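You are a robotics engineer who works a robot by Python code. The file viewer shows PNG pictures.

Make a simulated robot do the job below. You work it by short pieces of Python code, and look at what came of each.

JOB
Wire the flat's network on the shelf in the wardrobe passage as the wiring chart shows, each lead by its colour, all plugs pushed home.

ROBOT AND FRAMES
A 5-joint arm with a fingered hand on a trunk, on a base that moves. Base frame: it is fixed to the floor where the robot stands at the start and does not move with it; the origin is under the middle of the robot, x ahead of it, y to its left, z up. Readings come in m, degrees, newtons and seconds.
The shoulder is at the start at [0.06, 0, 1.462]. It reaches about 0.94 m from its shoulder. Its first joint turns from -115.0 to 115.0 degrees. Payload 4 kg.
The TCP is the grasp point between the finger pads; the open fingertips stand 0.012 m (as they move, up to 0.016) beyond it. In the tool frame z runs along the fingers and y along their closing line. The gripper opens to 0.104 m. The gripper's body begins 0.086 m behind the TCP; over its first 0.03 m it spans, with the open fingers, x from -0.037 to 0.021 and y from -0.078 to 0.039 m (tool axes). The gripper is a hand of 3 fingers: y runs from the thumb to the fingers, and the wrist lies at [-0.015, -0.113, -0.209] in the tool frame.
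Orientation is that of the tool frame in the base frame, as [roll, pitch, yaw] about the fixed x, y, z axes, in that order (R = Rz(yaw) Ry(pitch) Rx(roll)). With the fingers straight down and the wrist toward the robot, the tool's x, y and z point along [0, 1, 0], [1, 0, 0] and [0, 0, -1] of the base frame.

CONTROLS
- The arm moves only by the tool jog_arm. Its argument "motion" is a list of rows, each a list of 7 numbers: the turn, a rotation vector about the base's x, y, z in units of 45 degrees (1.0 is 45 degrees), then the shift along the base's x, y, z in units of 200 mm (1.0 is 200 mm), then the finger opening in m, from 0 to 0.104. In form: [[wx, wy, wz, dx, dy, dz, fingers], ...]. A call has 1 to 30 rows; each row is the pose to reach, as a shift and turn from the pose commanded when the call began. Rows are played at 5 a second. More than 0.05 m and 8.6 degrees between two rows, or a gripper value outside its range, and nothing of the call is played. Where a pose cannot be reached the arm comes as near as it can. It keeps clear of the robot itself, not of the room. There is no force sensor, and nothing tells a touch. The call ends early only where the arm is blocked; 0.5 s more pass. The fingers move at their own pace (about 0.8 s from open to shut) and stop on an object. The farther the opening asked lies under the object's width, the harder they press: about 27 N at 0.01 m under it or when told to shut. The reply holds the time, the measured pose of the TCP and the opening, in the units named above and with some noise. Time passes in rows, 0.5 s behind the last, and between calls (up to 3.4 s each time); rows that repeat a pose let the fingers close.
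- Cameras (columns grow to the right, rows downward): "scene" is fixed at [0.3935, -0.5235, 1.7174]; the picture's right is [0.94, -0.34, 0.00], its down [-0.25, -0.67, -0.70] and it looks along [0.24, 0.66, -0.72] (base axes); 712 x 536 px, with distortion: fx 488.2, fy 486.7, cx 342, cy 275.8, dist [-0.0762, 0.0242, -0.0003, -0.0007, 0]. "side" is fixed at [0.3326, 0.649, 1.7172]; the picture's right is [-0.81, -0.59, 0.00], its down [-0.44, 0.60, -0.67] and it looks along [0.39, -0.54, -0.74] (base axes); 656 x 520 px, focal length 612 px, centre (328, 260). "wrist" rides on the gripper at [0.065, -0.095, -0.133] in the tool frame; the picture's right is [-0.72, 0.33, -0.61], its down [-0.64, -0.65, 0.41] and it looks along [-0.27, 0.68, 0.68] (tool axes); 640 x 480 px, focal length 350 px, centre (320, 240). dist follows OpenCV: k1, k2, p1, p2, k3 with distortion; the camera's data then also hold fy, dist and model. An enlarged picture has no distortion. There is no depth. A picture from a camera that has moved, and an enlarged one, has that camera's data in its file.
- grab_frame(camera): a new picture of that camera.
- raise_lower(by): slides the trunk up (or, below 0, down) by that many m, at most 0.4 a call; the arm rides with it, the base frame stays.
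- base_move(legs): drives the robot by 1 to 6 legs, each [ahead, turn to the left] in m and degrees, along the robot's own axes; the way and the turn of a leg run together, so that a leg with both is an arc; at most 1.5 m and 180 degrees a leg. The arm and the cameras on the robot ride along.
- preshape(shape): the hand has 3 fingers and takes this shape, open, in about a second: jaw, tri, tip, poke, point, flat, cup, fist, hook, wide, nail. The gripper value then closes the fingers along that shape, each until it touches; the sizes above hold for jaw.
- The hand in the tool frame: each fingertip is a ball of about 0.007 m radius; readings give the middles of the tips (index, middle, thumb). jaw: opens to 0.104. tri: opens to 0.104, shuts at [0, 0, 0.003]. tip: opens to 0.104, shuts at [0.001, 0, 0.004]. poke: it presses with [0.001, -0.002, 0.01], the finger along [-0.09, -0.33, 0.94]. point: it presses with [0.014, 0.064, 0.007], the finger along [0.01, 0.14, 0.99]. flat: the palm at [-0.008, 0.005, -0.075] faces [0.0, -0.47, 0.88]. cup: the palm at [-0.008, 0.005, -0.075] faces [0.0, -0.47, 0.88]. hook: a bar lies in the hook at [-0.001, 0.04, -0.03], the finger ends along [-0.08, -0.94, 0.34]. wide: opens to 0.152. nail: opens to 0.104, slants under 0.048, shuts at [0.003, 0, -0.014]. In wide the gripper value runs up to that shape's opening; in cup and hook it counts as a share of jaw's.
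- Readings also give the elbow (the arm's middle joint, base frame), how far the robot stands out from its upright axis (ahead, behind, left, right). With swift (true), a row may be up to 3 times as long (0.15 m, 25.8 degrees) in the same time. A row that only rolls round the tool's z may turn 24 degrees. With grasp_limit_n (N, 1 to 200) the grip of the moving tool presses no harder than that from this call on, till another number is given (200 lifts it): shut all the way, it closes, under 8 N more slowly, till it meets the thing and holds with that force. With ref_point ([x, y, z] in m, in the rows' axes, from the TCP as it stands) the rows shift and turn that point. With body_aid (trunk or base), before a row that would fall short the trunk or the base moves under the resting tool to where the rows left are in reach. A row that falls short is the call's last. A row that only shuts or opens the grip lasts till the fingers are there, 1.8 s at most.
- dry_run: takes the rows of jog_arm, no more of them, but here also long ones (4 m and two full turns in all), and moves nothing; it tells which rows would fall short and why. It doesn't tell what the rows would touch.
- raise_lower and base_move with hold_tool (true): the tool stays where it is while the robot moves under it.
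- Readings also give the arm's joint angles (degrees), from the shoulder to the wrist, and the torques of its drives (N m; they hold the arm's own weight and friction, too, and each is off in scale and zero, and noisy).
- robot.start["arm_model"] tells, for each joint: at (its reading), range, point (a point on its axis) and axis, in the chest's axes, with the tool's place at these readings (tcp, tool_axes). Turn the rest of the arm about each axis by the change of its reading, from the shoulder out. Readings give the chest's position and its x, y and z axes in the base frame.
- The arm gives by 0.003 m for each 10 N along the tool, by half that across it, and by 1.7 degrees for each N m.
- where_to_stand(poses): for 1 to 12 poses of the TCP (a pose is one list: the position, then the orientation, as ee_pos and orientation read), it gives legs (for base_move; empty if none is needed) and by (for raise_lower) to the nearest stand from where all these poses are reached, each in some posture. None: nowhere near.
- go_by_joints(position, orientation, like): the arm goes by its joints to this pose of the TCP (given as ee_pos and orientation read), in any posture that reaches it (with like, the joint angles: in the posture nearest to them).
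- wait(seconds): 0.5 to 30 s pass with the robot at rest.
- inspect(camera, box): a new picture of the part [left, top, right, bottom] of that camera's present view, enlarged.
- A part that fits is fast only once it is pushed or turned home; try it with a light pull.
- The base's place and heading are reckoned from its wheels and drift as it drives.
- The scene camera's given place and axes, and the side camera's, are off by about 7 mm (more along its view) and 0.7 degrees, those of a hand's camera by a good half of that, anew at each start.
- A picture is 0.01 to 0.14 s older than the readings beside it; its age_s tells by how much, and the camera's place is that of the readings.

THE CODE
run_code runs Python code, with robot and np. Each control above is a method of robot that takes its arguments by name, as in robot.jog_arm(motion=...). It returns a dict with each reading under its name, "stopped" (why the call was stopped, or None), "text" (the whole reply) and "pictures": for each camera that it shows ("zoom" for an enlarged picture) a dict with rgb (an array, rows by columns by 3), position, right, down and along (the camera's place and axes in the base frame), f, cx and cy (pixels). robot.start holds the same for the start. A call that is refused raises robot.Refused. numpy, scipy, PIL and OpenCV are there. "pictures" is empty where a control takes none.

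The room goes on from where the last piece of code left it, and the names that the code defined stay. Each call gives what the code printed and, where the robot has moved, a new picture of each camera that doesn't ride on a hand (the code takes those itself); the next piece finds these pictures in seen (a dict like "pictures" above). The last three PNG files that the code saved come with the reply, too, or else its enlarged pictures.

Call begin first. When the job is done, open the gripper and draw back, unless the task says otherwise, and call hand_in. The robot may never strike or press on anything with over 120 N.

Request:
begin()

```text
The code runs in /workdir/runs/start0.
t: 0.0
ee_pos: [0.3454, 0.0258, 1.0206]
orientation: [152.2, -2.3, 90.5]
width: 0.1039
shape: jaw
fingertips: [[0.0066, 0.0584, 0.003], [-0.0111, 0.059, 0.0043], [-0.0003, -0.0588, 0.0024]]
joint angles: [-1.7, 92.9, 0.0, 137.4, 0.0, -115.2, 2.6]
joint torques: [-0.2, -9.96, 0.05, 3.83, -0.08, -1.05, 0.07]
elbow: [0.3942, 0.0124, 1.4073]
trunk travel left (down, up): [-0.975, 0.015]
robot x, y, heading: [0.0011, -0.0018, 0.1]
stands out: [0.468, 0.286, 0.326, 0.326]
chest position: [-0.0001, 0.0007, 1.4631]
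chest axes: [[1.0, 0.0, 0.0], [0.0, 1.0, -0.0001], [0.0, 0.0001, 1.0]]
at 0 s; pictures: scene, side
```

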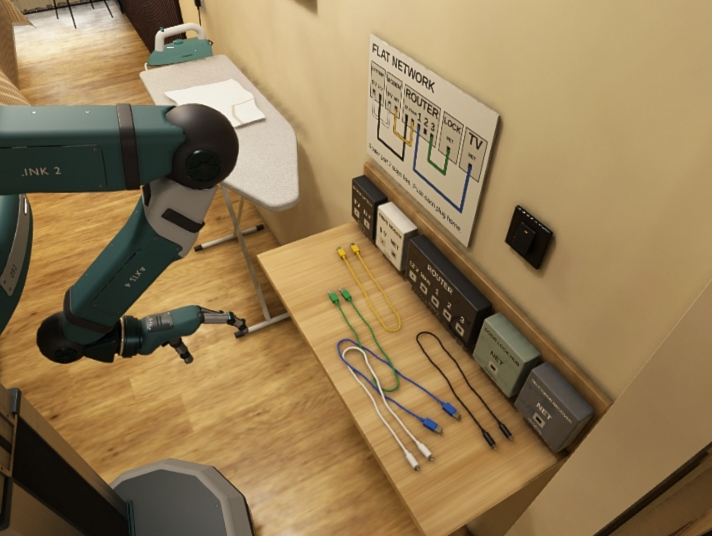

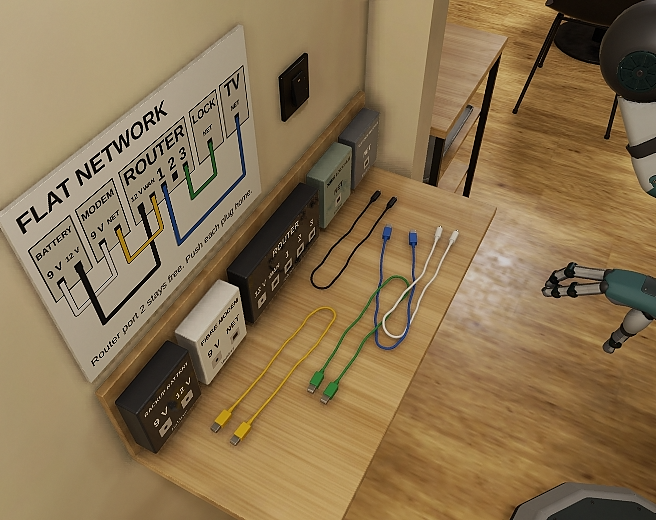

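```python
import pprint, time
from PIL import Image
print(robot.start.keys())
pprint.pprint(robot.start['arm_model'])
def save(p,name):
    Image.fromarray(p['rgb']).save(name)
r=robot.inspect(camera='side',box=[0,20,270,390]); save(r['pictures']['zoom'],'a.png'); print({k:v for k,v in r['pictures']['zoom'].items() if k!='rgb'}, r['pictures']['zoom']['rgb'].shape)
r=robot.inspect(camera='side',box=[110,270,350,470]); save(r['pictures']['zoom'],'b.png')
r=robot.inspect(camera='scene',box=[380,300,600,480]); save(r['pictures']['zoom'],'c.png')
print(r['text'])
```

```text
dict_keys(['stopped', 'text', 't', 'ee_pos', 'orientation', 'width', 'shape', 'fingertips', 'joint angles', 'joint torques', 'elbow', 'trunk travel left (down, up)', 'robot x, y, heading', 'stands out', 'chest position', 'chest axes', 'pictures', 'arm_model'])
{'at': [-1.65, 92.94, 0.0, 137.43, 0.0, -115.17, 2.59],
 'axis': [[0.0, 0.0001, -1.0],
          [-0.0288, 0.9996, 0.0001],
          [0.0, 0.0, 0.0],
          [-0.0288, 0.9996, 0.0001],
          [0.0, 0.0, 0.0],
          [-0.0288, 0.9996, 0.0001],
          [0.9044, 0.0261, -0.4258]],
 'point': [[0.06, -0.0001, -0.0999],
           [0.06, -0.0001, 0.0001],
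           [0.1616, 0.0028, -0.0052],
           [0.3968, 0.0096, -0.0546],
           [0.3333, 0.0078, -0.1558],
           [0.1476, 0.0024, -0.3096],
           [0.2109, 0.0043, -0.3394]],
 'range': [[-112.0, 112.0],
           [-18.0, 155.0],
           [0.0, 0.0],
           [2.0, 147.0],
           [0.0, 0.0],
           [-115.0, 115.0],
           [-172.0, 172.0]],
 'slides': [False, False, False, False, False, False, False],
 'tcp': [0.3453, 0.0248, -0.4411],
 'tool_axes': [[-0.0096, 0.9991, 0.0409],
               [0.8849, -0.0106, 0.4656],
               [0.4656, 0.0407, -0.884]]}
{'position': array([0.3326, 0.649 , 1.7172]), 'right': array([-0.8075, -0.5898,  0.    ]), 'down': array([-0.4381,  0.5998, -0.6695]), 'along': array([ 0.3949, -0.5407, -0.7428]), 'f': 860.2, 'cx': 461.0, 'cy': 337.3, 'age_s': 0.019} (520, 656, 3)
2.87 times; it has an f, cx and cy of its own
at 0 s; pictures: a.png, b.png, c.png
```

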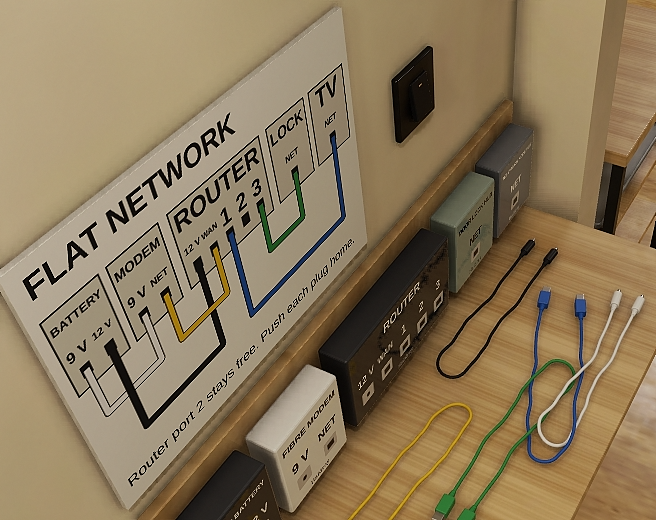

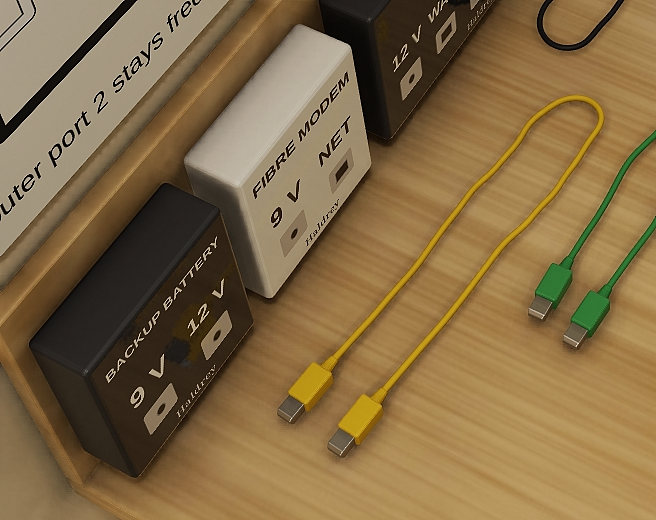

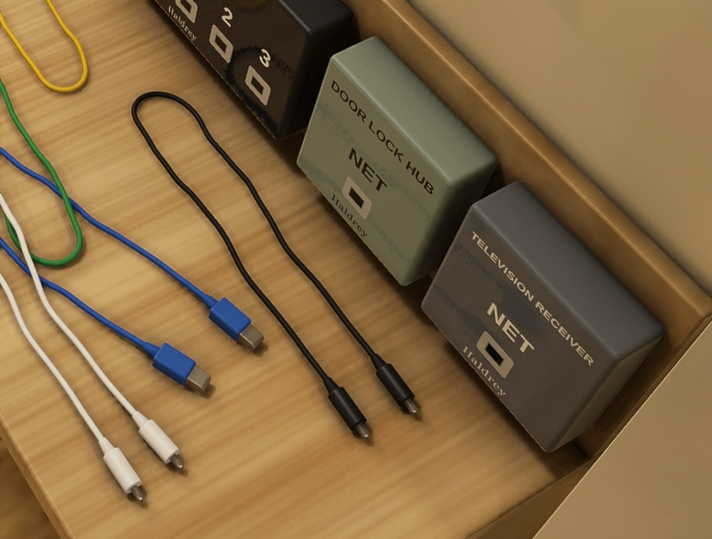

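```python
Z={}
def zoom(cam,box,name):
    r=robot.inspect(camera=cam,box=box); p=r['pictures']['zoom']; Z[name]=p; save(p,name+'.png'); return p
zoom('side',[20,90,260,330],'s_chart')
zoom('side',[220,160,380,330],'s_router')
zoom('scene',[390,230,510,350],'c_router')
```

```text
at 0 s; pictures: s_chart.png, s_router.png, c_router.png
```

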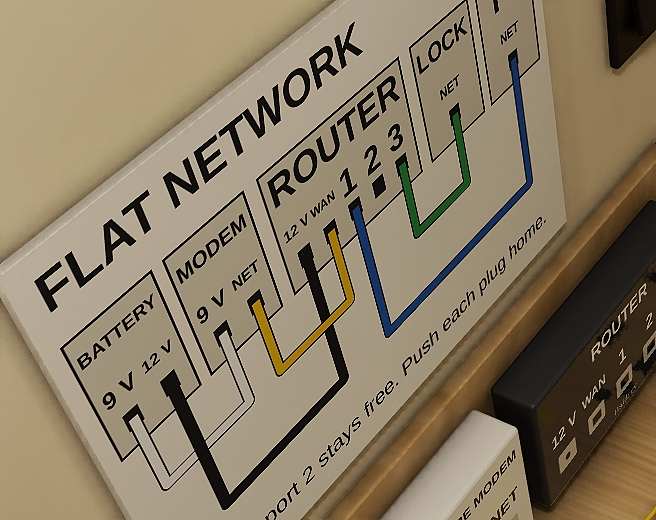

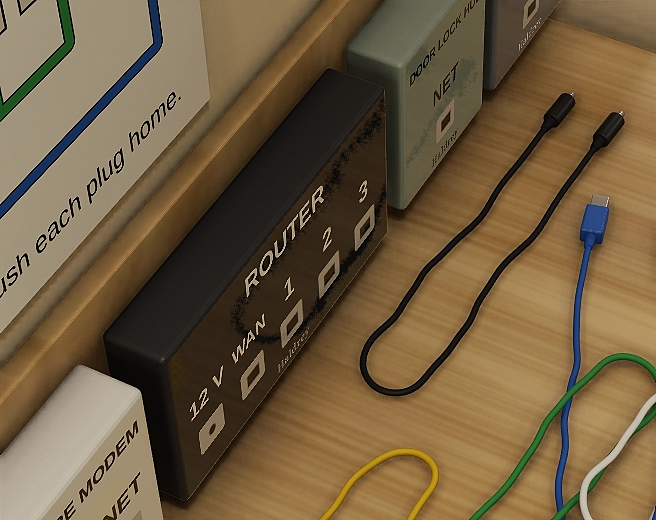

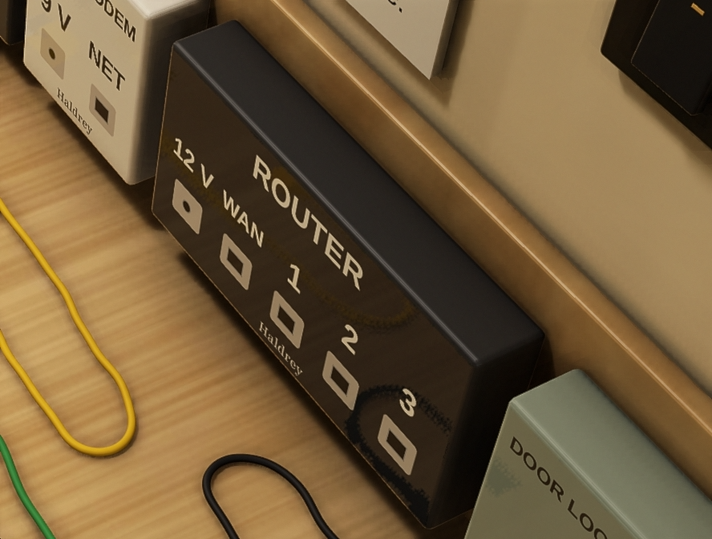

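```python
zoom('side',[350,170,480,270],'s_plugsR')
zoom('scene',[395,380,535,485],'c_plugsR')
zoom('scene',[310,170,440,320],'c_left')
```

```text
at 0 s; pictures: s_plugsR.png, c_plugsR.png, c_left.png
```

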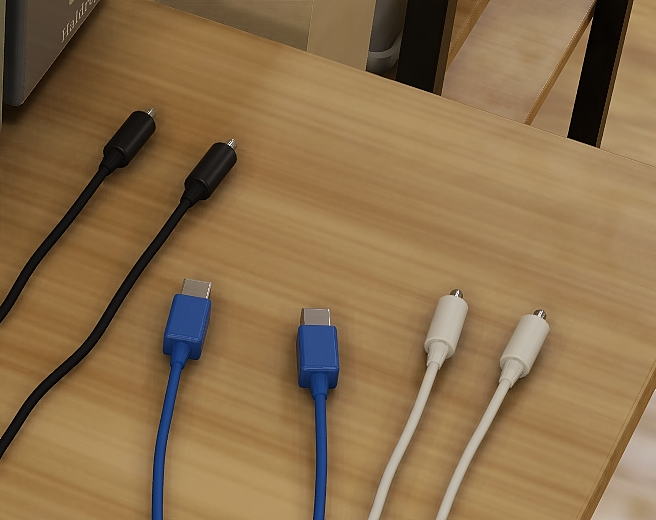

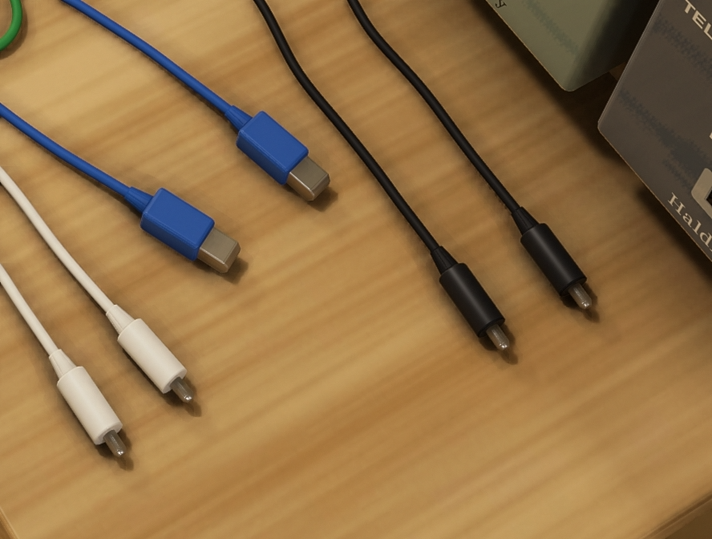

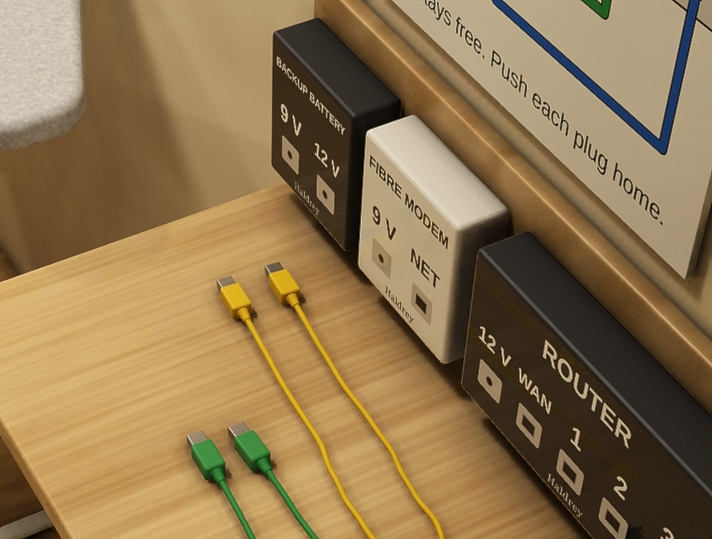

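```python
np.set_printoptions(precision=4,suppress=True,linewidth=160)
for cam,box,name in [('side',[110,270,350,470],'s_left'),('scene',[380,300,600,480],'c_right'),('side',[0,20,270,390],'s_a')]:
    Z[name]=robot.inspect(camera=cam,box=box)['pictures']['zoom']
def ray(p,uv):
    d=np.array(p['along'])+np.array(p['right'])*(uv[0]-p['cx'])/p['f']+np.array(p['down'])*(uv[1]-p['cy'])/p.get('fy',p['f'])
    return np.array(p['position']),d/np.linalg.norm(d)
def proj(p,X):
    d=np.array(X)-np.array(p['position'])
    z=d@np.array(p['along'])
    return np.stack([p['cx']+p['f']*(d@np.array(p['right']))/z,p['cy']+p.get('fy',p['f'])*(d@np.array(p['down']))/z],-1)
def tri(obs):
    A=np.zeros((3,3));b=np.zeros(3);rs=[]
    for p,uv in obs:
        if isinstance(p,str):p=Z[p]
        o,d=ray(p,uv);M=np.eye(3)-np.outer(d,d);A+=M;b+=M@o;rs.append((o,M))
    X=np.linalg.solve(A,b)
    return X,[round(float(np.linalg.norm(M@(X-o)))*1000,1) for o,M in rs]
def onplane(p,uv,ax,val):
    if isinstance(p,str):p=Z[p]
    o,d=ray(p,uv);return o+d*(val-o[ax])/d[ax]
F={
'bat9':[('s_left',(161,411)),('c_left',(290,155))],
'bat12':[('s_left',(217,336)),('c_left',(325,194))],
'mod9':[('s_left',(294,234)),('c_left',(381,258))],
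'modN':[('s_left',(342,172)),('c_left',(421,303))],
'r12':[('s_router',(211,435)),('c_router',(186,206))],
'wan':[('s_router',(252,376)),('c_router',(236,261))],
'r1':[('s_router',(291,323)),('c_router',(287,319))],
'r2':[('s_router',(328,274)),('c_router',(341,379))],
'r3':[('s_router',(364,227)),('c_router',(398,443))],
'lock':[('s_router',(446,121)),('c_right',(357,198))],
'tv':[('s_a',(516,199)),('c_right',(495,354))],
'blk1tip':[('s_plugsR',(152,110)),('c_plugsR',(587,305))],
'blk2tip':[('s_plugsR',(233,141)),('c_plugsR',(505,346))],
'blk1':[('s_plugsR',(130,138)),('c_plugsR',(553,258))],
'blk2':[('s_plugsR',(211,170)),('c_plugsR',(472,298))],
'blu1':[('s_plugsR',(188,319)),('c_plugsR',(276,142))],
'blu2':[('s_plugsR',(318,348)),('c_plugsR',(182,218))],
'wh1':[('s_plugsR',(447,326)),('c_plugsR',(152,356))],
'wh2':[('s_plugsR',(525,346)),('c_plugsR',(89,405))],
'wh1tip':[('s_plugsR',(458,291)),('c_plugsR',(188,399))],
'wh2tip':[('s_plugsR',(542,312)),('c_plugsR',(121,452))],
'y1':[('s_left',(311,382)),('c_left',(285,283))],
'y2':[('s_left',(361,413)),('c_left',(236,297))],
'g1':[('s_left',(553,280)),('c_left',(253,447))],
'g2':[('s_left',(588,308)),('c_left',(209,457))],
}
P0={}
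for k,v in F.items():
    X,e=tri(v);P0[k]=X;print(k,X,e)
print(robot.start['pictures'].keys())
w=robot.grab_frame(camera='wrist')['pictures']['wrist']; save(w,'w.png'); print({k:v for k,v in w.items() if k!='rgb'})
```

```text
bat9 [0.7845 0.4498 0.8801] [9.3, 9.3]
bat12 [0.7922 0.3969 0.8808] [9.0, 9.0]
mod9 [0.804  0.3179 0.8799] [8.5, 8.5]
modN [0.8116 0.2652 0.8794] [8.6, 8.6]
r12 [0.8244 0.1828 0.8763] [8.7, 8.7]
wan [0.8315 0.1362 0.878 ] [7.9, 7.9]
r1 [0.8382 0.0906 0.8784] [7.3, 7.3]
r2 [0.8449 0.0457 0.8784] [7.3, 7.3]
r3 [0.8514 0.0004 0.8784] [7.2, 7.2]
lock [ 0.867  -0.1111  0.8774] [6.7, 6.7]
tv [ 0.8853 -0.2441  0.8794] [5.9, 5.9]
blk1tip [ 0.8452 -0.2406  0.8202] [5.7, 5.7]
blk2tip [ 0.8058 -0.2439  0.8205] [5.7, 5.7]
blk1 [ 0.8432 -0.2194  0.8206] [6.1, 6.1]
blk2 [ 0.804  -0.2227  0.8205] [6.0, 6.0]
blu1 [ 0.7627 -0.138   0.824 ] [6.6, 6.6]
blu2 [ 0.7111 -0.1546  0.8241] [6.3, 6.3]
wh1 [ 0.6759 -0.1999  0.8197] [5.5, 5.5]
wh2 [ 0.6448 -0.2088  0.8193] [5.4, 5.4]
wh1tip [ 0.6816 -0.2199  0.8201] [5.0, 5.0]
wh2tip [ 0.6481 -0.2294  0.8201] [5.3, 5.3]
y1 [0.751  0.3698 0.8278] [8.6, 8.6]
y2 [0.7115 0.3676 0.8288] [7.9, 7.9]
g1 [0.6727 0.2248 0.8266] [6.7, 6.7]
g2 [0.6421 0.2277 0.8256] [6.1, 6.1]
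dict_keys(['scene', 'wrist', 'side'])
{'position': array([0.1977, 0.0858, 1.0965]), 'right': array([ 0.008 , -0.7471,  0.6647]), 'down': array([-0.3829, -0.6163, -0.6881]), 'along': array([ 0.9238, -0.249 , -0.2909]), 'f': 350.2, 'cx': 320.0, 'cy': 240.0, 'age_s': 0.027}
at 0 s; pictures: w.png
```

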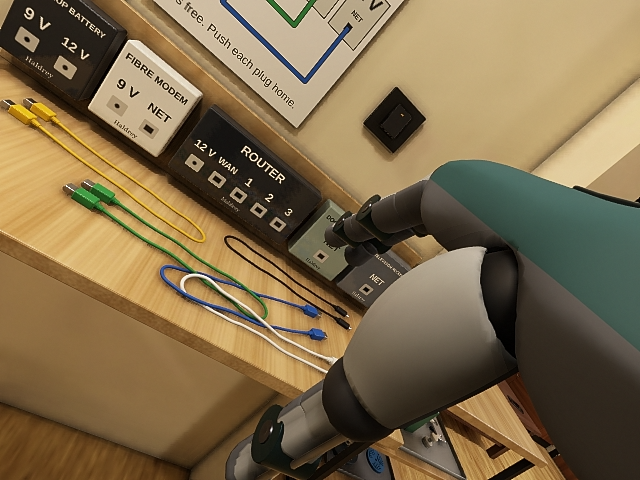

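```python
import cv2
S0=robot.start['pictures']
print({k:v for k,v in S0['scene'].items() if k!='rgb'})
def undist(p,uv):
    if 'dist' in p:
        K=np.array([[p['f'],0,p['cx']],[0,p.get('fy',p['f']),p['cy']],[0,0,1]])
        return cv2.undistortPoints(np.array([[uv]],float),K,np.array(p['dist']),P=K)[0,0]
    return uv
sc=S0['scene'];sd=S0['side']
for n,uv in [('shelf FL',(257,254)),('shelf BL',(355,221)),('shelf right',(470,522)),('shelf BR',(560,460)),('shelf front',(420,530))]:
    print(n,onplane(sc,undist(sc,uv),2,0.817))
for n,uv in [('shelf FR',(496,208)),('shelf R',(430,188)),('front',(345,515)),('BL',(135,458)),('L',(250,515))]:
    print('side',n,onplane(sd,uv,2,0.817))
for n,uv in [('iron tip',(285,207)),('iron near',(235,185)),('iron far L',(140,72)),('iron far R',(225,55))]:
    print(n,onplane(sc,undist(sc,uv),2,0.85))
for n,uv in [('iron foot',(236,335)),('iron foot',(290,316)),('iron foot2',(197,248)),('iron foot2',(262,228)),('base',(250,510)),('base',(215,468)),('base',(165,460))]:
    print(n,onplane(sc,undist(sc,uv),2,0.02 if 'iron' in n else 0.2))
Image.fromarray(sc['rgb']).resize((1424,1072),Image.LANCZOS).save('a.png')
Image.fromarray(sd['rgb']).resize((1312,1040),Image.LANCZOS).save('b.png')
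zoom('side',[330,255,450,365],'s_cross')
```

```text
{'position': array([ 0.3935, -0.5235,  1.7174]), 'right': array([ 0.9391, -0.3437,  0.    ]), 'down': array([-0.2463, -0.6729, -0.6975]), 'along': array([ 0.2398,  0.6551, -0.7165]), 'f': 488.2, 'cx': 342.0, 'cy': 275.8, 'fy': 486.7, 'dist': array([-0.0762,  0.0242, -0.0003, -0.0007,  0.    ]), 'model': 'radial', 'age_s': 0.038}
shelf FL [0.5078 0.4558 0.817 ]
shelf BL [0.8065 0.4953 0.817 ]
shelf right [ 0.698  -0.3448  0.817 ]
shelf BR [ 0.9175 -0.3081  0.817 ]
shelf front [ 0.61   -0.3255  0.817 ]
side shelf FR [ 0.6088 -0.3399  0.817 ]
side shelf R [ 0.7554 -0.3129  0.817 ]
side front [0.5    0.3783 0.817 ]
side BL [0.8091 0.4982 0.817 ]
side L [0.6104 0.459  0.817 ]
iron tip [0.625  0.5868 0.85  ]
iron near [0.5106 0.746  0.85  ]
iron far L [0.2848 1.7397 0.85  ]
iron far R [0.6675 1.7867 0.85  ]
iron foot [0.4039 0.848  0.02  ]
iron foot [0.655  0.8711 0.02  ]
iron foot2 [0.3265 1.4752 0.02  ]
iron foot2 [0.6812 1.5144 0.02  ]
base [0.3056 0.0366 0.2   ]
base [0.2302 0.201  0.2   ]
base [0.082  0.2805 0.2   ]
at 0 s; pictures: a.png, b.png, s_cross.png
```

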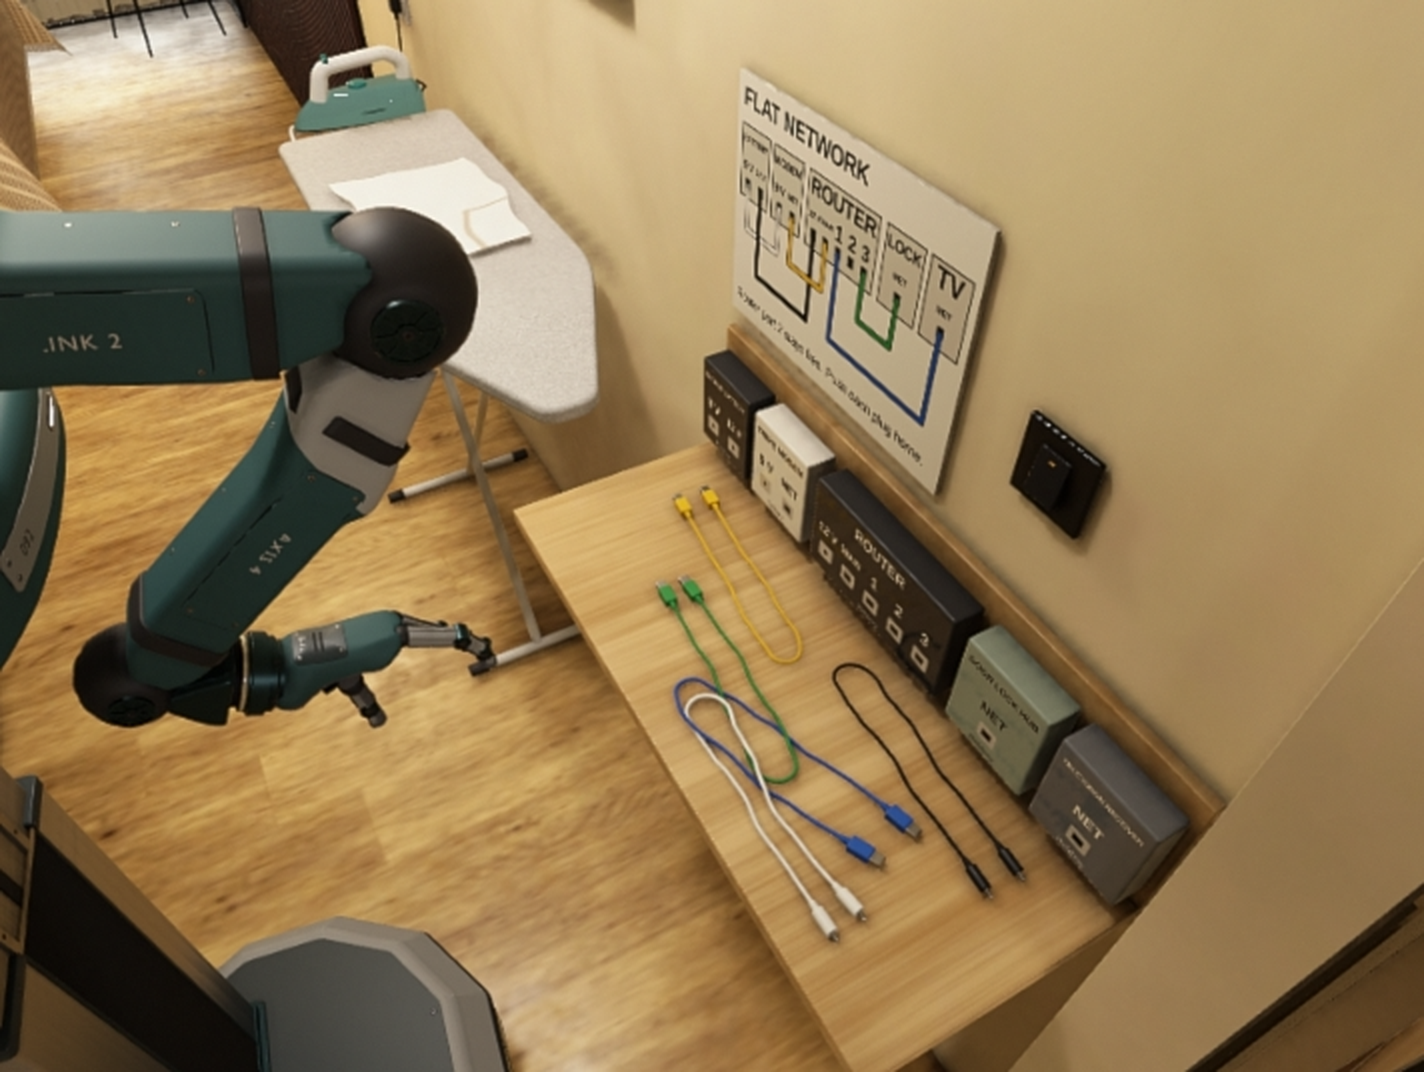

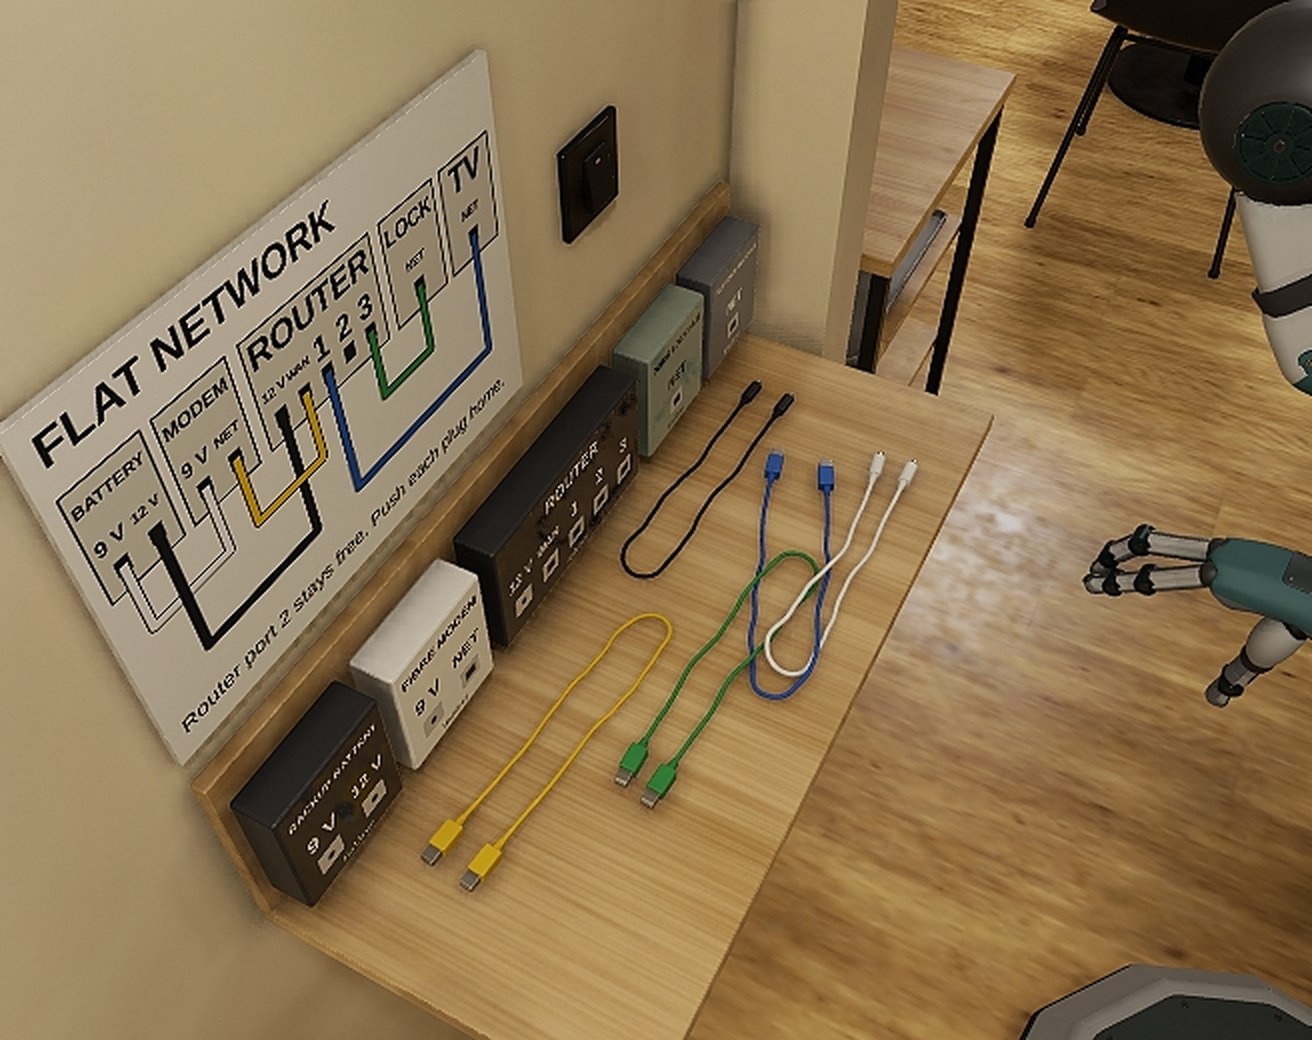

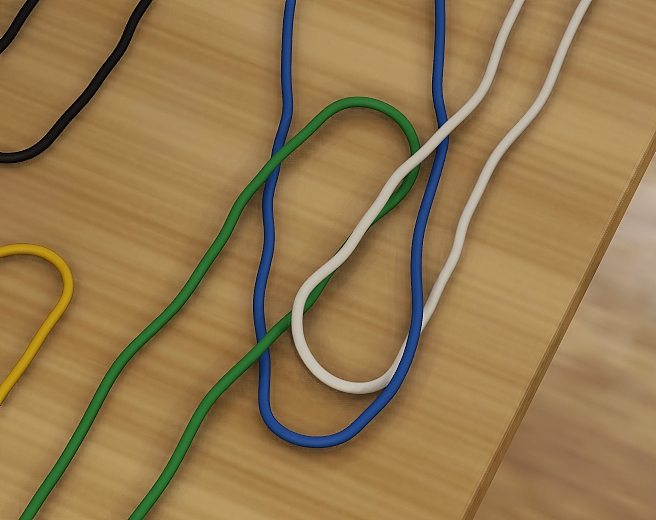

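```python
from scipy.spatial.transform import Rotation as Rot
from scipy.optimize import least_squares
AM=robot.start['arm_model']
TA=np.array(AM['tool_axes']); 
u_t=TA@np.array(AM['axis'][6]); u_t/=np.linalg.norm(u_t)
W_t=TA@(np.array(AM['point'][5])-np.array(AM['tcp']))
print(u_t,W_t)
L1=np.linalg.norm(np.array(AM['point'][3])-AM['point'][1]);L2=np.linalg.norm(np.array(AM['point'][5])-AM['point'][3]);print(L1,L2)
def Rx(a):return Rot.from_euler('x',a,degrees=True).as_matrix()
def Ry(a):return Rot.from_euler('y',a,degrees=True).as_matrix()
def Rz(a):return Rot.from_euler('z',a,degrees=True).as_matrix()
def unit(v):v=np.array(v,float);return v/np.linalg.norm(v)
_y=unit(np.array([1,0,0])-u_t*u_t[0]);RHT=np.array([u_t,_y,np.cross(u_t,_y)])
class St:pass
st=St()
def upd(r):
    st.r=r
    if 'ee_pos' in r:
        st.p=np.array(r['ee_pos']);st.R=Rot.from_euler('xyz',r['orientation'],degrees=True).as_matrix()
        st.w=r['width'];st.q=np.array(r['joint angles']);st.tau=np.array(r['joint torques'])
        st.cp=np.array(r['chest position']);st.cR=np.array(r['chest axes']).T
        st.sh=st.cp+st.cR@np.array([0.06,0,0]);st.base=np.array(r['robot x, y, heading']);st.t=r['t']
    return r
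upd(robot.start); st.cmd_p=st.p.copy();st.cmd_R=st.R.copy();st.g=0.104
def mkpose(p,beta,rho,sh=None):
    sh=st.sh if sh is None else sh
    d=Rx(rho)@RHT@(-W_t);v=np.array(p)-sh
    az=np.degrees(np.arctan2(v[1],v[0])-np.arcsin(d[1]/np.hypot(v[0],v[1])))
    return Rz(az)@Ry(beta)@Rx(rho)@RHT
def params(p,R,sh=None):
    sh=st.sh if sh is None else sh
    w=p+R@W_t-sh;az=np.degrees(np.arctan2(w[1],w[0]))
    M=Rz(-az)@R@RHT.T
    beta=np.degrees(np.arctan2(-M[2,0],M[0,0]));N=Ry(-beta)@M
    return az,beta,np.degrees(np.arctan2(N[2,1]-N[1,2],N[1,1]+N[2,2])),np.degrees(np.arcsin(M[1,0]))
def joints(p,R,sh=None):
    sh=st.sh if sh is None else sh
    az,beta,rho,_=params(p,R,sh);w=p+R@W_t-sh;rr=np.hypot(w[0],w[1]);D=np.linalg.norm(w)
    if D>L1+L2:return None
    e=np.degrees(np.arccos((D*D-L1*L1-L2*L2)/(2*L1*L2)))
    a1=np.degrees(np.arctan2(-w[2],rr))-np.degrees(np.arctan2(L2*np.sin(np.radians(e)),L1+L2*np.cos(np.radians(e))))
    return np.array([az,a1,e,beta-a1-e,rho,D])
print(params(st.p,st.R),joints(st.p,st.R),st.q)
def send(poses,g=None,**kw):
    # poses: list of (p,R[,g]) absolute
    out=None
    for i in range(0,len(poses),30):
        rows=[]
        for P in poses[i:i+30]:
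            gg=P[2] if len(P)>2 else (st.g if g is None else g)
            rows.append([float(x) for x in list(Rot.from_matrix(P[1]@st.cmd_R.T).as_rotvec()/np.radians(45))+list((P[0]-st.cmd_p)/0.2)+[gg]])
        out=upd(robot.jog_arm(motion=rows,**kw));st.g=rows[-1][6]
        if out['stopped'] or 'short' in out['text']:
            print('STOP',out['text']);st.cmd_p=st.p.copy();st.cmd_R=st.R.copy();st.ok=False;return out
        st.cmd_p=np.array(P[0]);st.cmd_R=np.array(P[1])
    st.ok=True
    return out
def path(p0,b0,r0,p1,b1,r1,step=0.03,astep=6):
    n=int(max(np.ceil(np.linalg.norm(p1-p0)/step),np.ceil(np.hypot(b1-b0,r1-r0)/astep),1))
    while True:
        L=[]
        for s in np.linspace(0,1,n+1):
            p=p0+(p1-p0)*s;L.append((p,mkpose(p,b0+(b1-b0)*s,r0+(r1-r0)*s)))
        if max(Rot.from_matrix(L[i+1][1]@L[i][1].T).magnitude() for i in range(n))<np.radians(min(8,astep*1.2)):return L[1:]
        n+=1
def move(p=None,beta=None,rho=None,g=None,step=0.03,astep=6,hold=0,**kw):
    _,b0,r0,_=params(st.cmd_p,st.cmd_R)
    p=st.cmd_p.copy() if p is None else np.array(p,float)
    L=path(st.cmd_p,b0,r0,p,b0 if beta is None else beta,r0 if rho is None else rho,step,astep)
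    for P in L:
        if joints(*P) is None: raise Exception('out of reach %s'%P[0])
    return send(L+[L[-1]]*hold,g,**kw)
def show():
    print('t',st.t,'p',st.p,'cmd-p mm',(st.cmd_p-st.p)*1000,'dR',np.degrees(Rot.from_matrix(st.cmd_R@st.R.T).as_rotvec()).round(2),'w',st.w,'q',st.q[[0,1,3,5,6]],'tau',st.tau[[0,1,3,5,6]],'base',st.base,'sh',st.sh)
r=move([0.52,0.06,1.08],45,0);show();print(r['text'])
print(joints(st.p,st.R))
```

```text
[-0.      0.6018  0.7986] [-0.0151 -0.1135 -0.2092]
0.3413508752002842 0.3566195171327559
(np.float64(1.944871802827829), np.float64(25.17797081364739), np.float64(2.696047907944807), np.float64(-0.3297415027326165)) [   1.9449    9.4023  124.8786 -109.1029    2.696     0.3232] [  -1.7   92.9    0.   137.4    0.  -115.2    2.6]
t 2.0 p [0.5195 0.0603 1.0813] cmd-p mm [ 0.5 -0.3 -1.3] dR [ 0.09  0.11 -0.02] w 0.1037 q [ -5.5  54.5 127.8 -47.4   0.1] tau [  0.02 -12.19  -1.36  -0.82   0.08] base [ 0.0011 -0.0018  0.1   ] sh [0.0599 0.0007 1.4631]
t: 2.0
ee_pos: [0.5195, 0.0603, 1.0813]
orientation: [171.9, 0.1, 95.5]
width: 0.1037
shape: jaw
fingertips: [[0.0066, 0.0584, 0.003], [-0.0111, 0.059, 0.0043], [-0.0003, -0.0588, 0.0024]]
joint angles: [-5.5, 54.5, 0.0, 127.8, 0.0, -47.4, 0.1]
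joint torques: [0.02, -12.19, -0.04, -1.36, -0.02, -0.82, 0.08]
elbow: [0.3548, 0.029, 1.6291]
joints allow a turn about the tool's z of: [0.0, 0.0]
trunk travel left (down, up): [-0.975, 0.015]
robot x, y, heading: [0.0011, -0.0018, 0.1]
stands out: [0.593, 0.286, 0.326, 0.326]
chest position: [-0.0001, 0.0007, 1.4631]
chest axes: [[1.0, 0.0, 0.0], [0.0, 1.0, -0.0001], [0.0, 0.0001, 1.0]]
[  5.59   -28.9545 115.3071 -41.4533  -0.0073   0.3737]
at 2 s; pictures: scene, side
```

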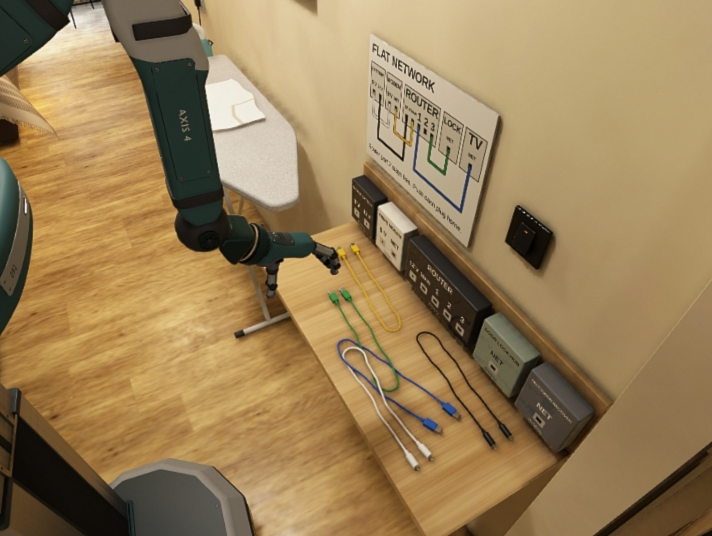

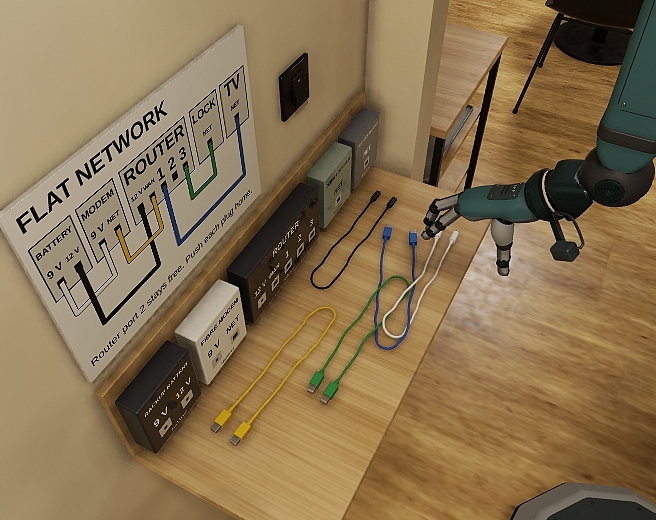

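```python
def boxaround(cam,X,half):
    p=CAM[cam];uv=proj(p,X)
    if 'dist' in p:
        x=(uv[0]-p['cx'])/p['f'];y=(uv[1]-p['cy'])/p['fy'];r2=x*x+y*y;k=1+p['dist'][0]*r2+p['dist'][1]*r2*r2
        uv=np.array([p['cx']+p['f']*x*k,p['cy']+p['fy']*y*k])
    H,Wd=p['rgb'].shape[:2];hy=half*H/Wd
    u=np.clip(uv[0],half,Wd-half);v=np.clip(uv[1],hy,H-hy)
    return [int(round(u-half)),int(round(v-hy)),int(round(u+half)),int(round(v+hy))]
CAM={'scene':S0['scene'],'side':S0['side']}
def grip(g,n=3,**kw): return send([(st.cmd_p,st.cmd_R)]*n,g,**kw)
def tile(ims,cols,name,scale=1):
    ims=[im['rgb'] if isinstance(im,dict) else im for im in ims]
    h=max(i.shape[0] for i in ims);w=max(i.shape[1] for i in ims);rows=-(-len(ims)//cols)
    out=np.zeros((rows*h,cols*w,3),np.uint8)
    for k,im in enumerate(ims):out[k//cols*h:k//cols*h+im.shape[0],k%cols*w:k%cols*w+im.shape[1]]=im
    if scale!=1:out=cv2.resize(out,None,fx=scale,fy=scale,interpolation=cv2.INTER_AREA if scale<1 else cv2.INTER_CUBIC)
    Image.fromarray(out).save(name)
move([0.55,0.15,1.08],45,0)
A=[];B=[];C=[]
for sh in ['jaw','tri','tip','nail']:
    upd(robot.preshape(shape=sh)); grip(0.018,6); print(sh,st.w,st.r['fingertips'])
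    A.append(robot.inspect(camera='side',box=boxaround('side',st.p+[-.02,0,.03],70))['pictures']['zoom'])
    B.append(robot.inspect(camera='scene',box=boxaround('scene',st.p+[-.02,0,.03],55))['pictures']['zoom'])
    C.append(robot.grab_frame(camera='wrist')['pictures']['wrist'])
tile(A,2,'a.png');tile(B,2,'b.png');tile(C,2,'c.png')
```

```text
jaw 0.0176 [[0.0057, 0.0153, 0.0045], [-0.0111, 0.0161, 0.0041], [-0.0002, -0.0171, 0.0031]]
tri 0.0156 [[0.0083, 0.0167, 0.0039], [-0.0091, 0.0167, 0.0044], [0.0001, -0.0162, 0.0031]]
tip 0.0166 [[0.0, 0.0159, 0.0032], [-0.009, -0.0042, -0.047], [0.0001, -0.0173, 0.0028]]
nail 0.0178 [[0.0032, 0.0158, -0.0142], [-0.009, -0.0042, -0.047], [0.0027, -0.0174, -0.0159]]
at 19 s; pictures: scene, side, a.png, b.png, c.png
```

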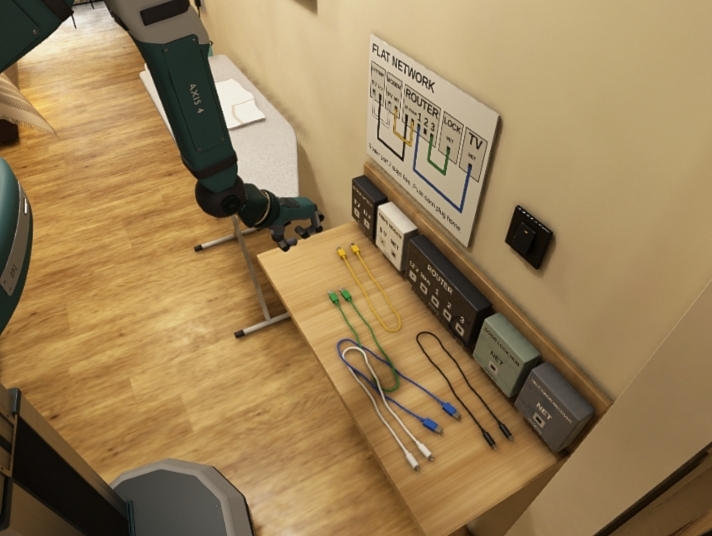

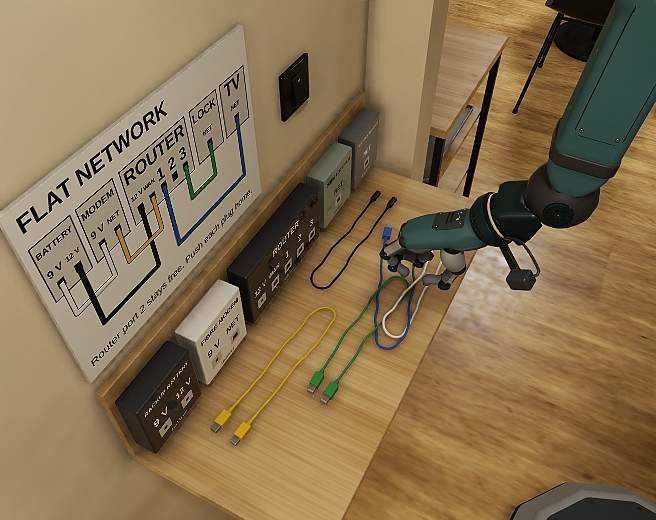

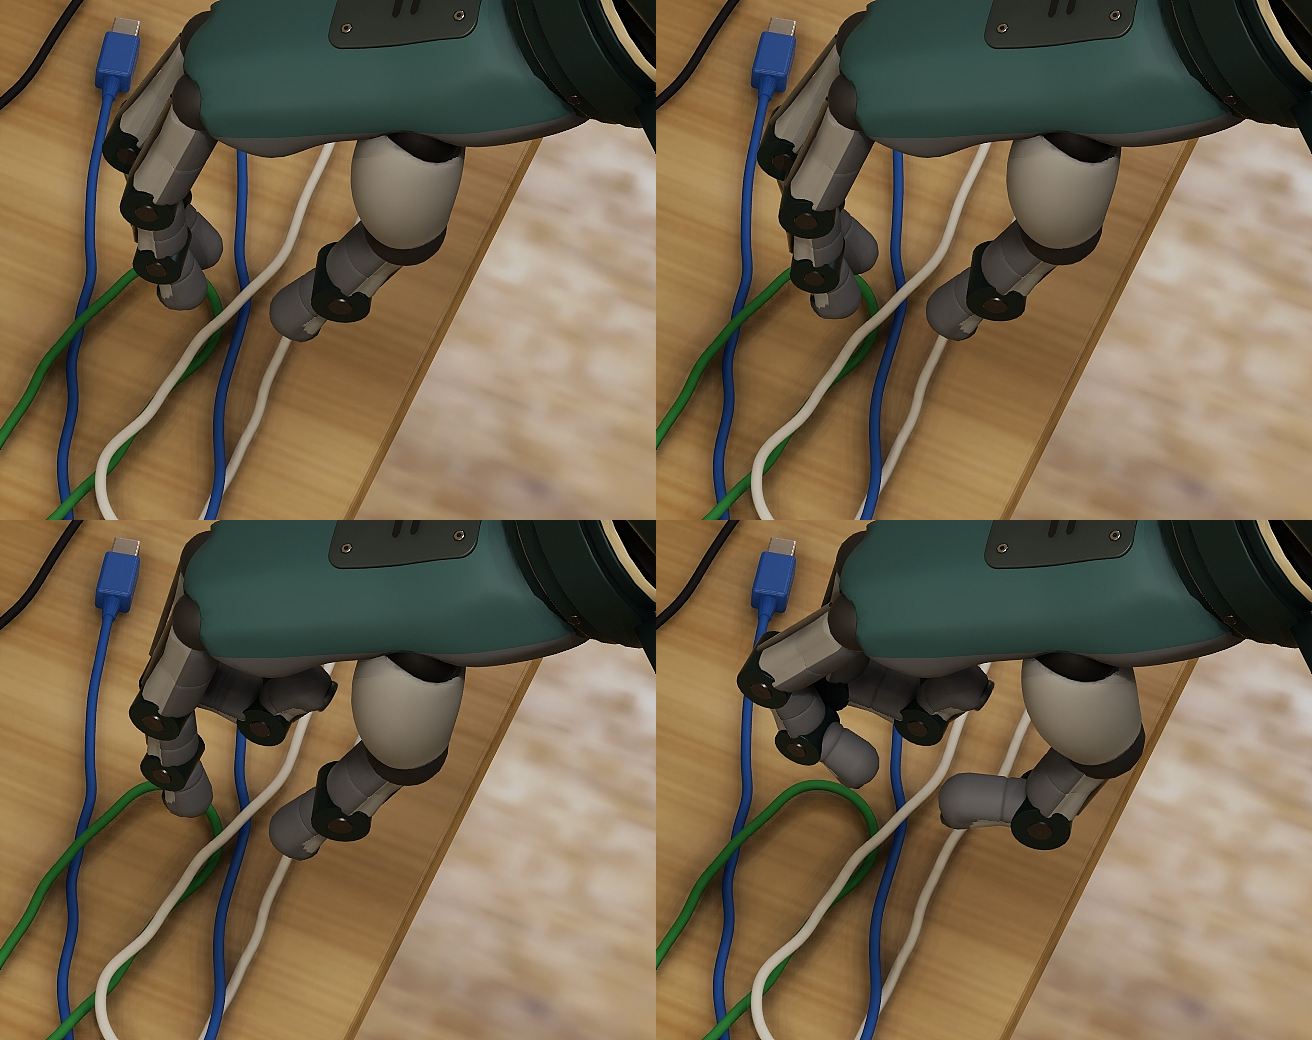

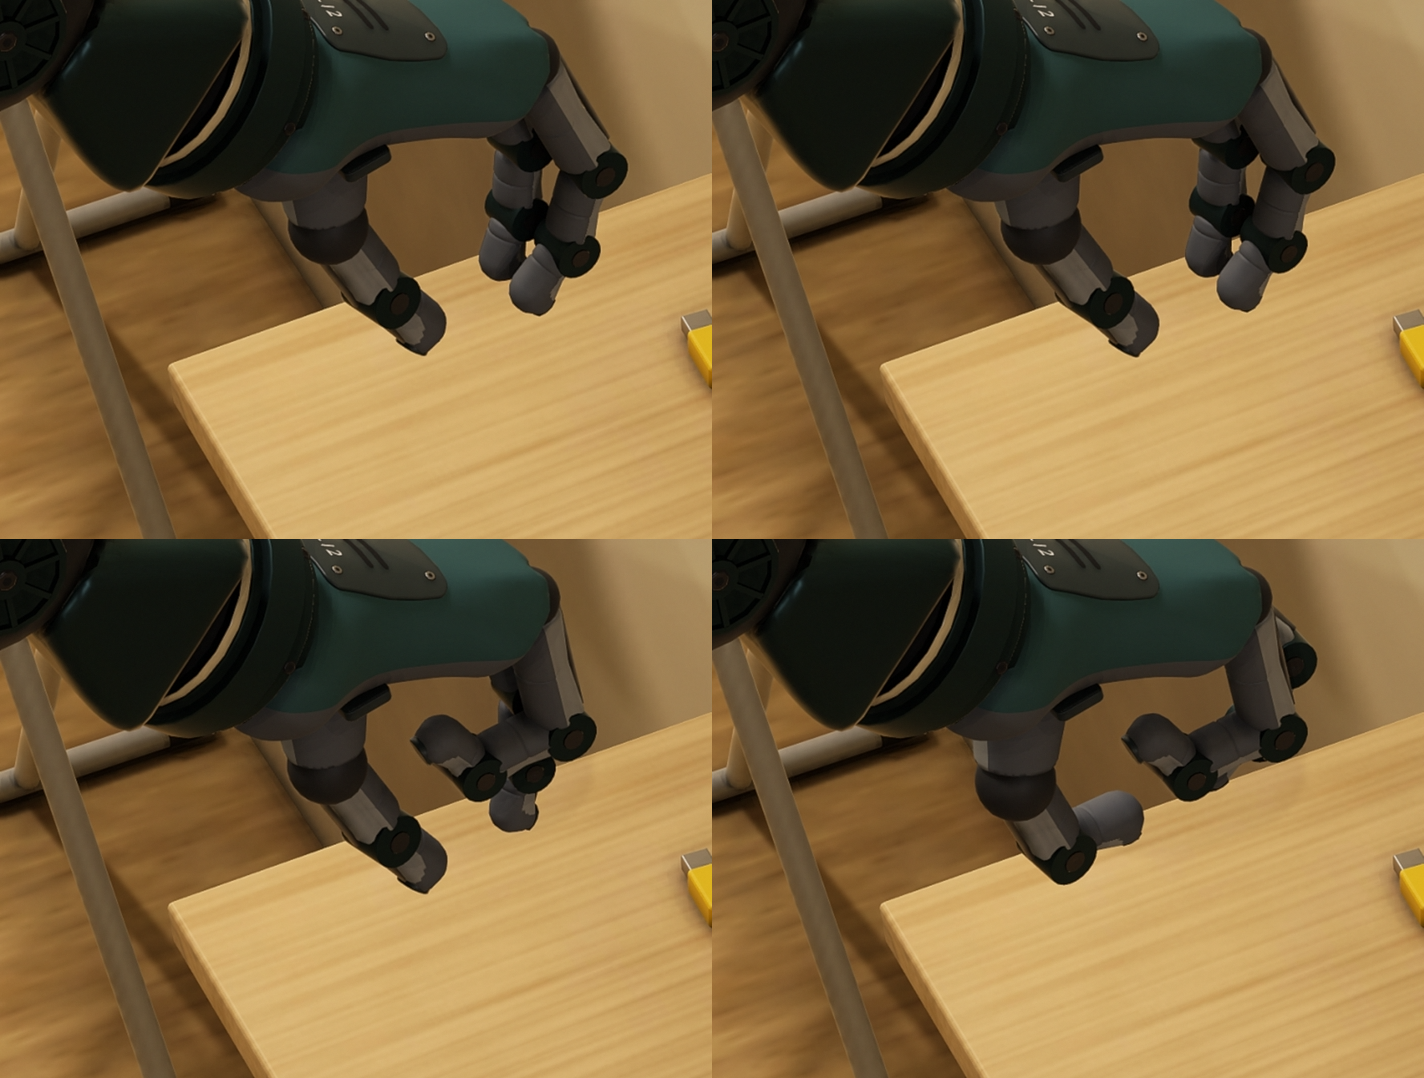

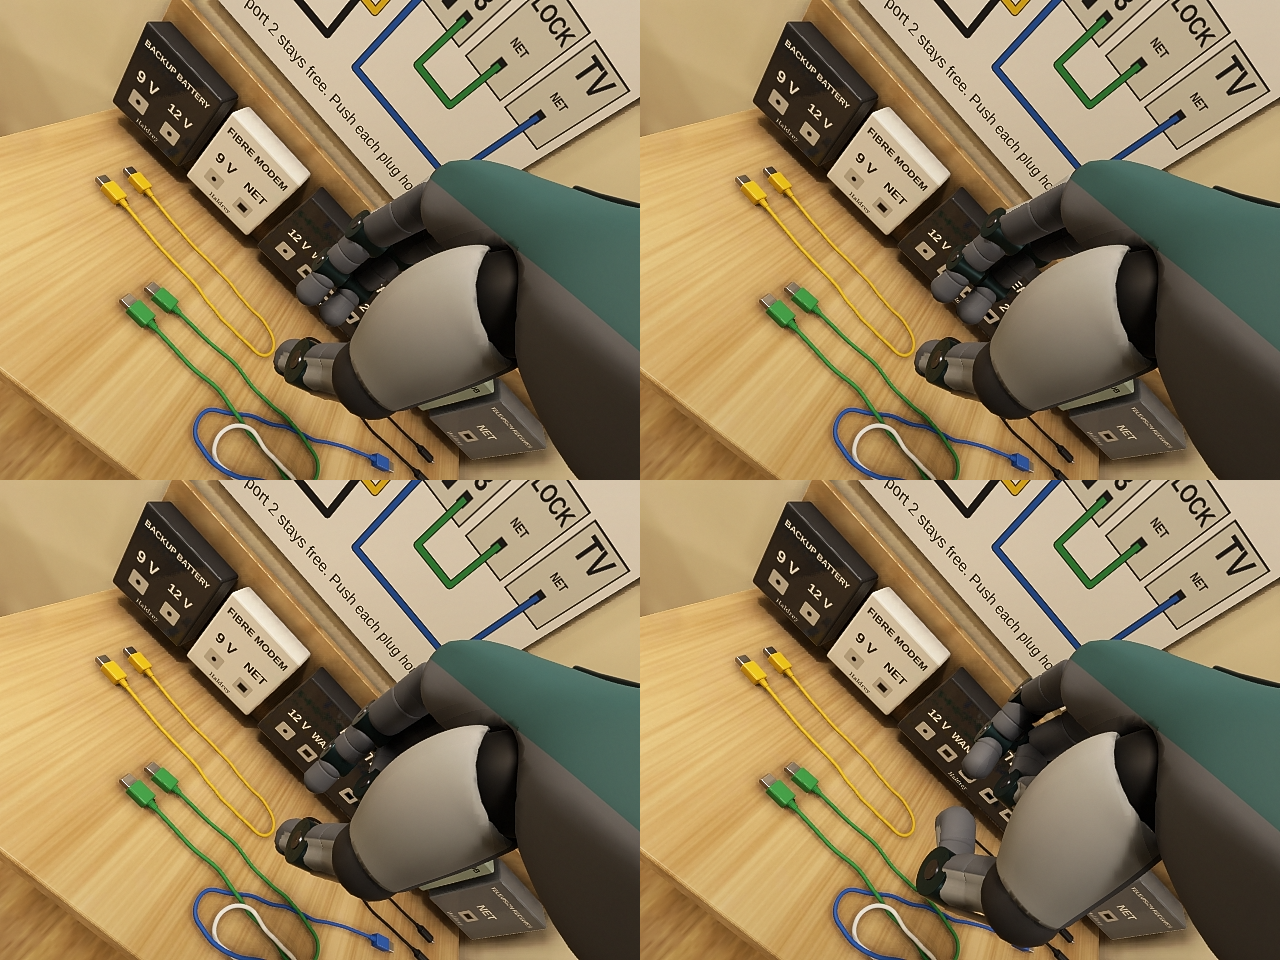

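```python
upd(robot.preshape(shape='tip')); grip(0.03,5)
t0=time.time()
for i in range(5):
    r=robot.inspect(camera='wrist',box=[180,150,287,230]);p=r['pictures']['zoom']
    print(p['position'],p['along'],p['f'],p['cx'],p['cy'],[k for k in r if k not in('pictures',)], r.get('ee_pos'))
print(time.time()-t0)
save(p,'a.png')
for i in range(4):
    upd(robot.wait(seconds=0.5));print(st.p,st.r['orientation'],st.tau,st.cp,st.base)
zoom('wrist',[80,150,187,230],'w_y');zoom('wrist',[105,265,212,345],'w_g')
```

```text
[0.4236 0.1825 1.1996] [ 0.8177 -0.0516 -0.5733] 2094.4 837.4 539.1 ['stopped', 'text', '5.98 times; it has an f, cx and cy of its own'] None
[0.4236 0.1825 1.1996] [ 0.8177 -0.0516 -0.5733] 2094.4 837.4 539.1 ['stopped', 'text', '5.98 times; it has an f, cx and cy of its own'] None
[0.4236 0.1825 1.1996] [ 0.8177 -0.0516 -0.5733] 2094.4 837.4 539.1 ['stopped', 'text', '5.98 times; it has an f, cx and cy of its own'] None
[0.4236 0.1825 1.1996] [ 0.8177 -0.0516 -0.5733] 2094.4 837.4 539.1 ['stopped', 'text', '5.98 times; it has an f, cx and cy of its own'] None
[0.4236 0.1825 1.1996] [ 0.8177 -0.0516 -0.5733] 2094.4 837.4 539.1 ['stopped', 'text', '5.98 times; it has an f, cx and cy of its own'] None
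5.231032133102417
[0.5492 0.1515 1.0829] [171.8, -0.1, 105.3] [  0.08 -13.26  -0.13  -1.46   0.    -0.8    0.03] [-0.      0.0008  1.4631] [ 0.0011 -0.0018  0.1   ]
[0.5492 0.1515 1.0829] [171.8, -0.1, 105.3] [ -0.63 -13.58   0.04  -1.85  -0.08  -0.77   0.04] [-0.      0.0008  1.4631] [ 0.0011 -0.0018  0.1   ]
[0.5492 0.1515 1.0829] [171.8, -0.1, 105.3] [ -0.39 -13.15  -0.29  -1.75  -0.01  -0.75   0.07] [-0.      0.0008  1.4631] [ 0.0011 -0.0018  0.1   ]
[0.5492 0.1515 1.0829] [171.8, -0.1, 105.3] [ -0.47 -13.46  -0.18  -1.38  -0.01  -0.79  -0.01] [-0.      0.0008  1.4631] [ 0.0011 -0.0018  0.1   ]
at 24 s; pictures: scene, side, a.png, w_y.png, w_g.png
```

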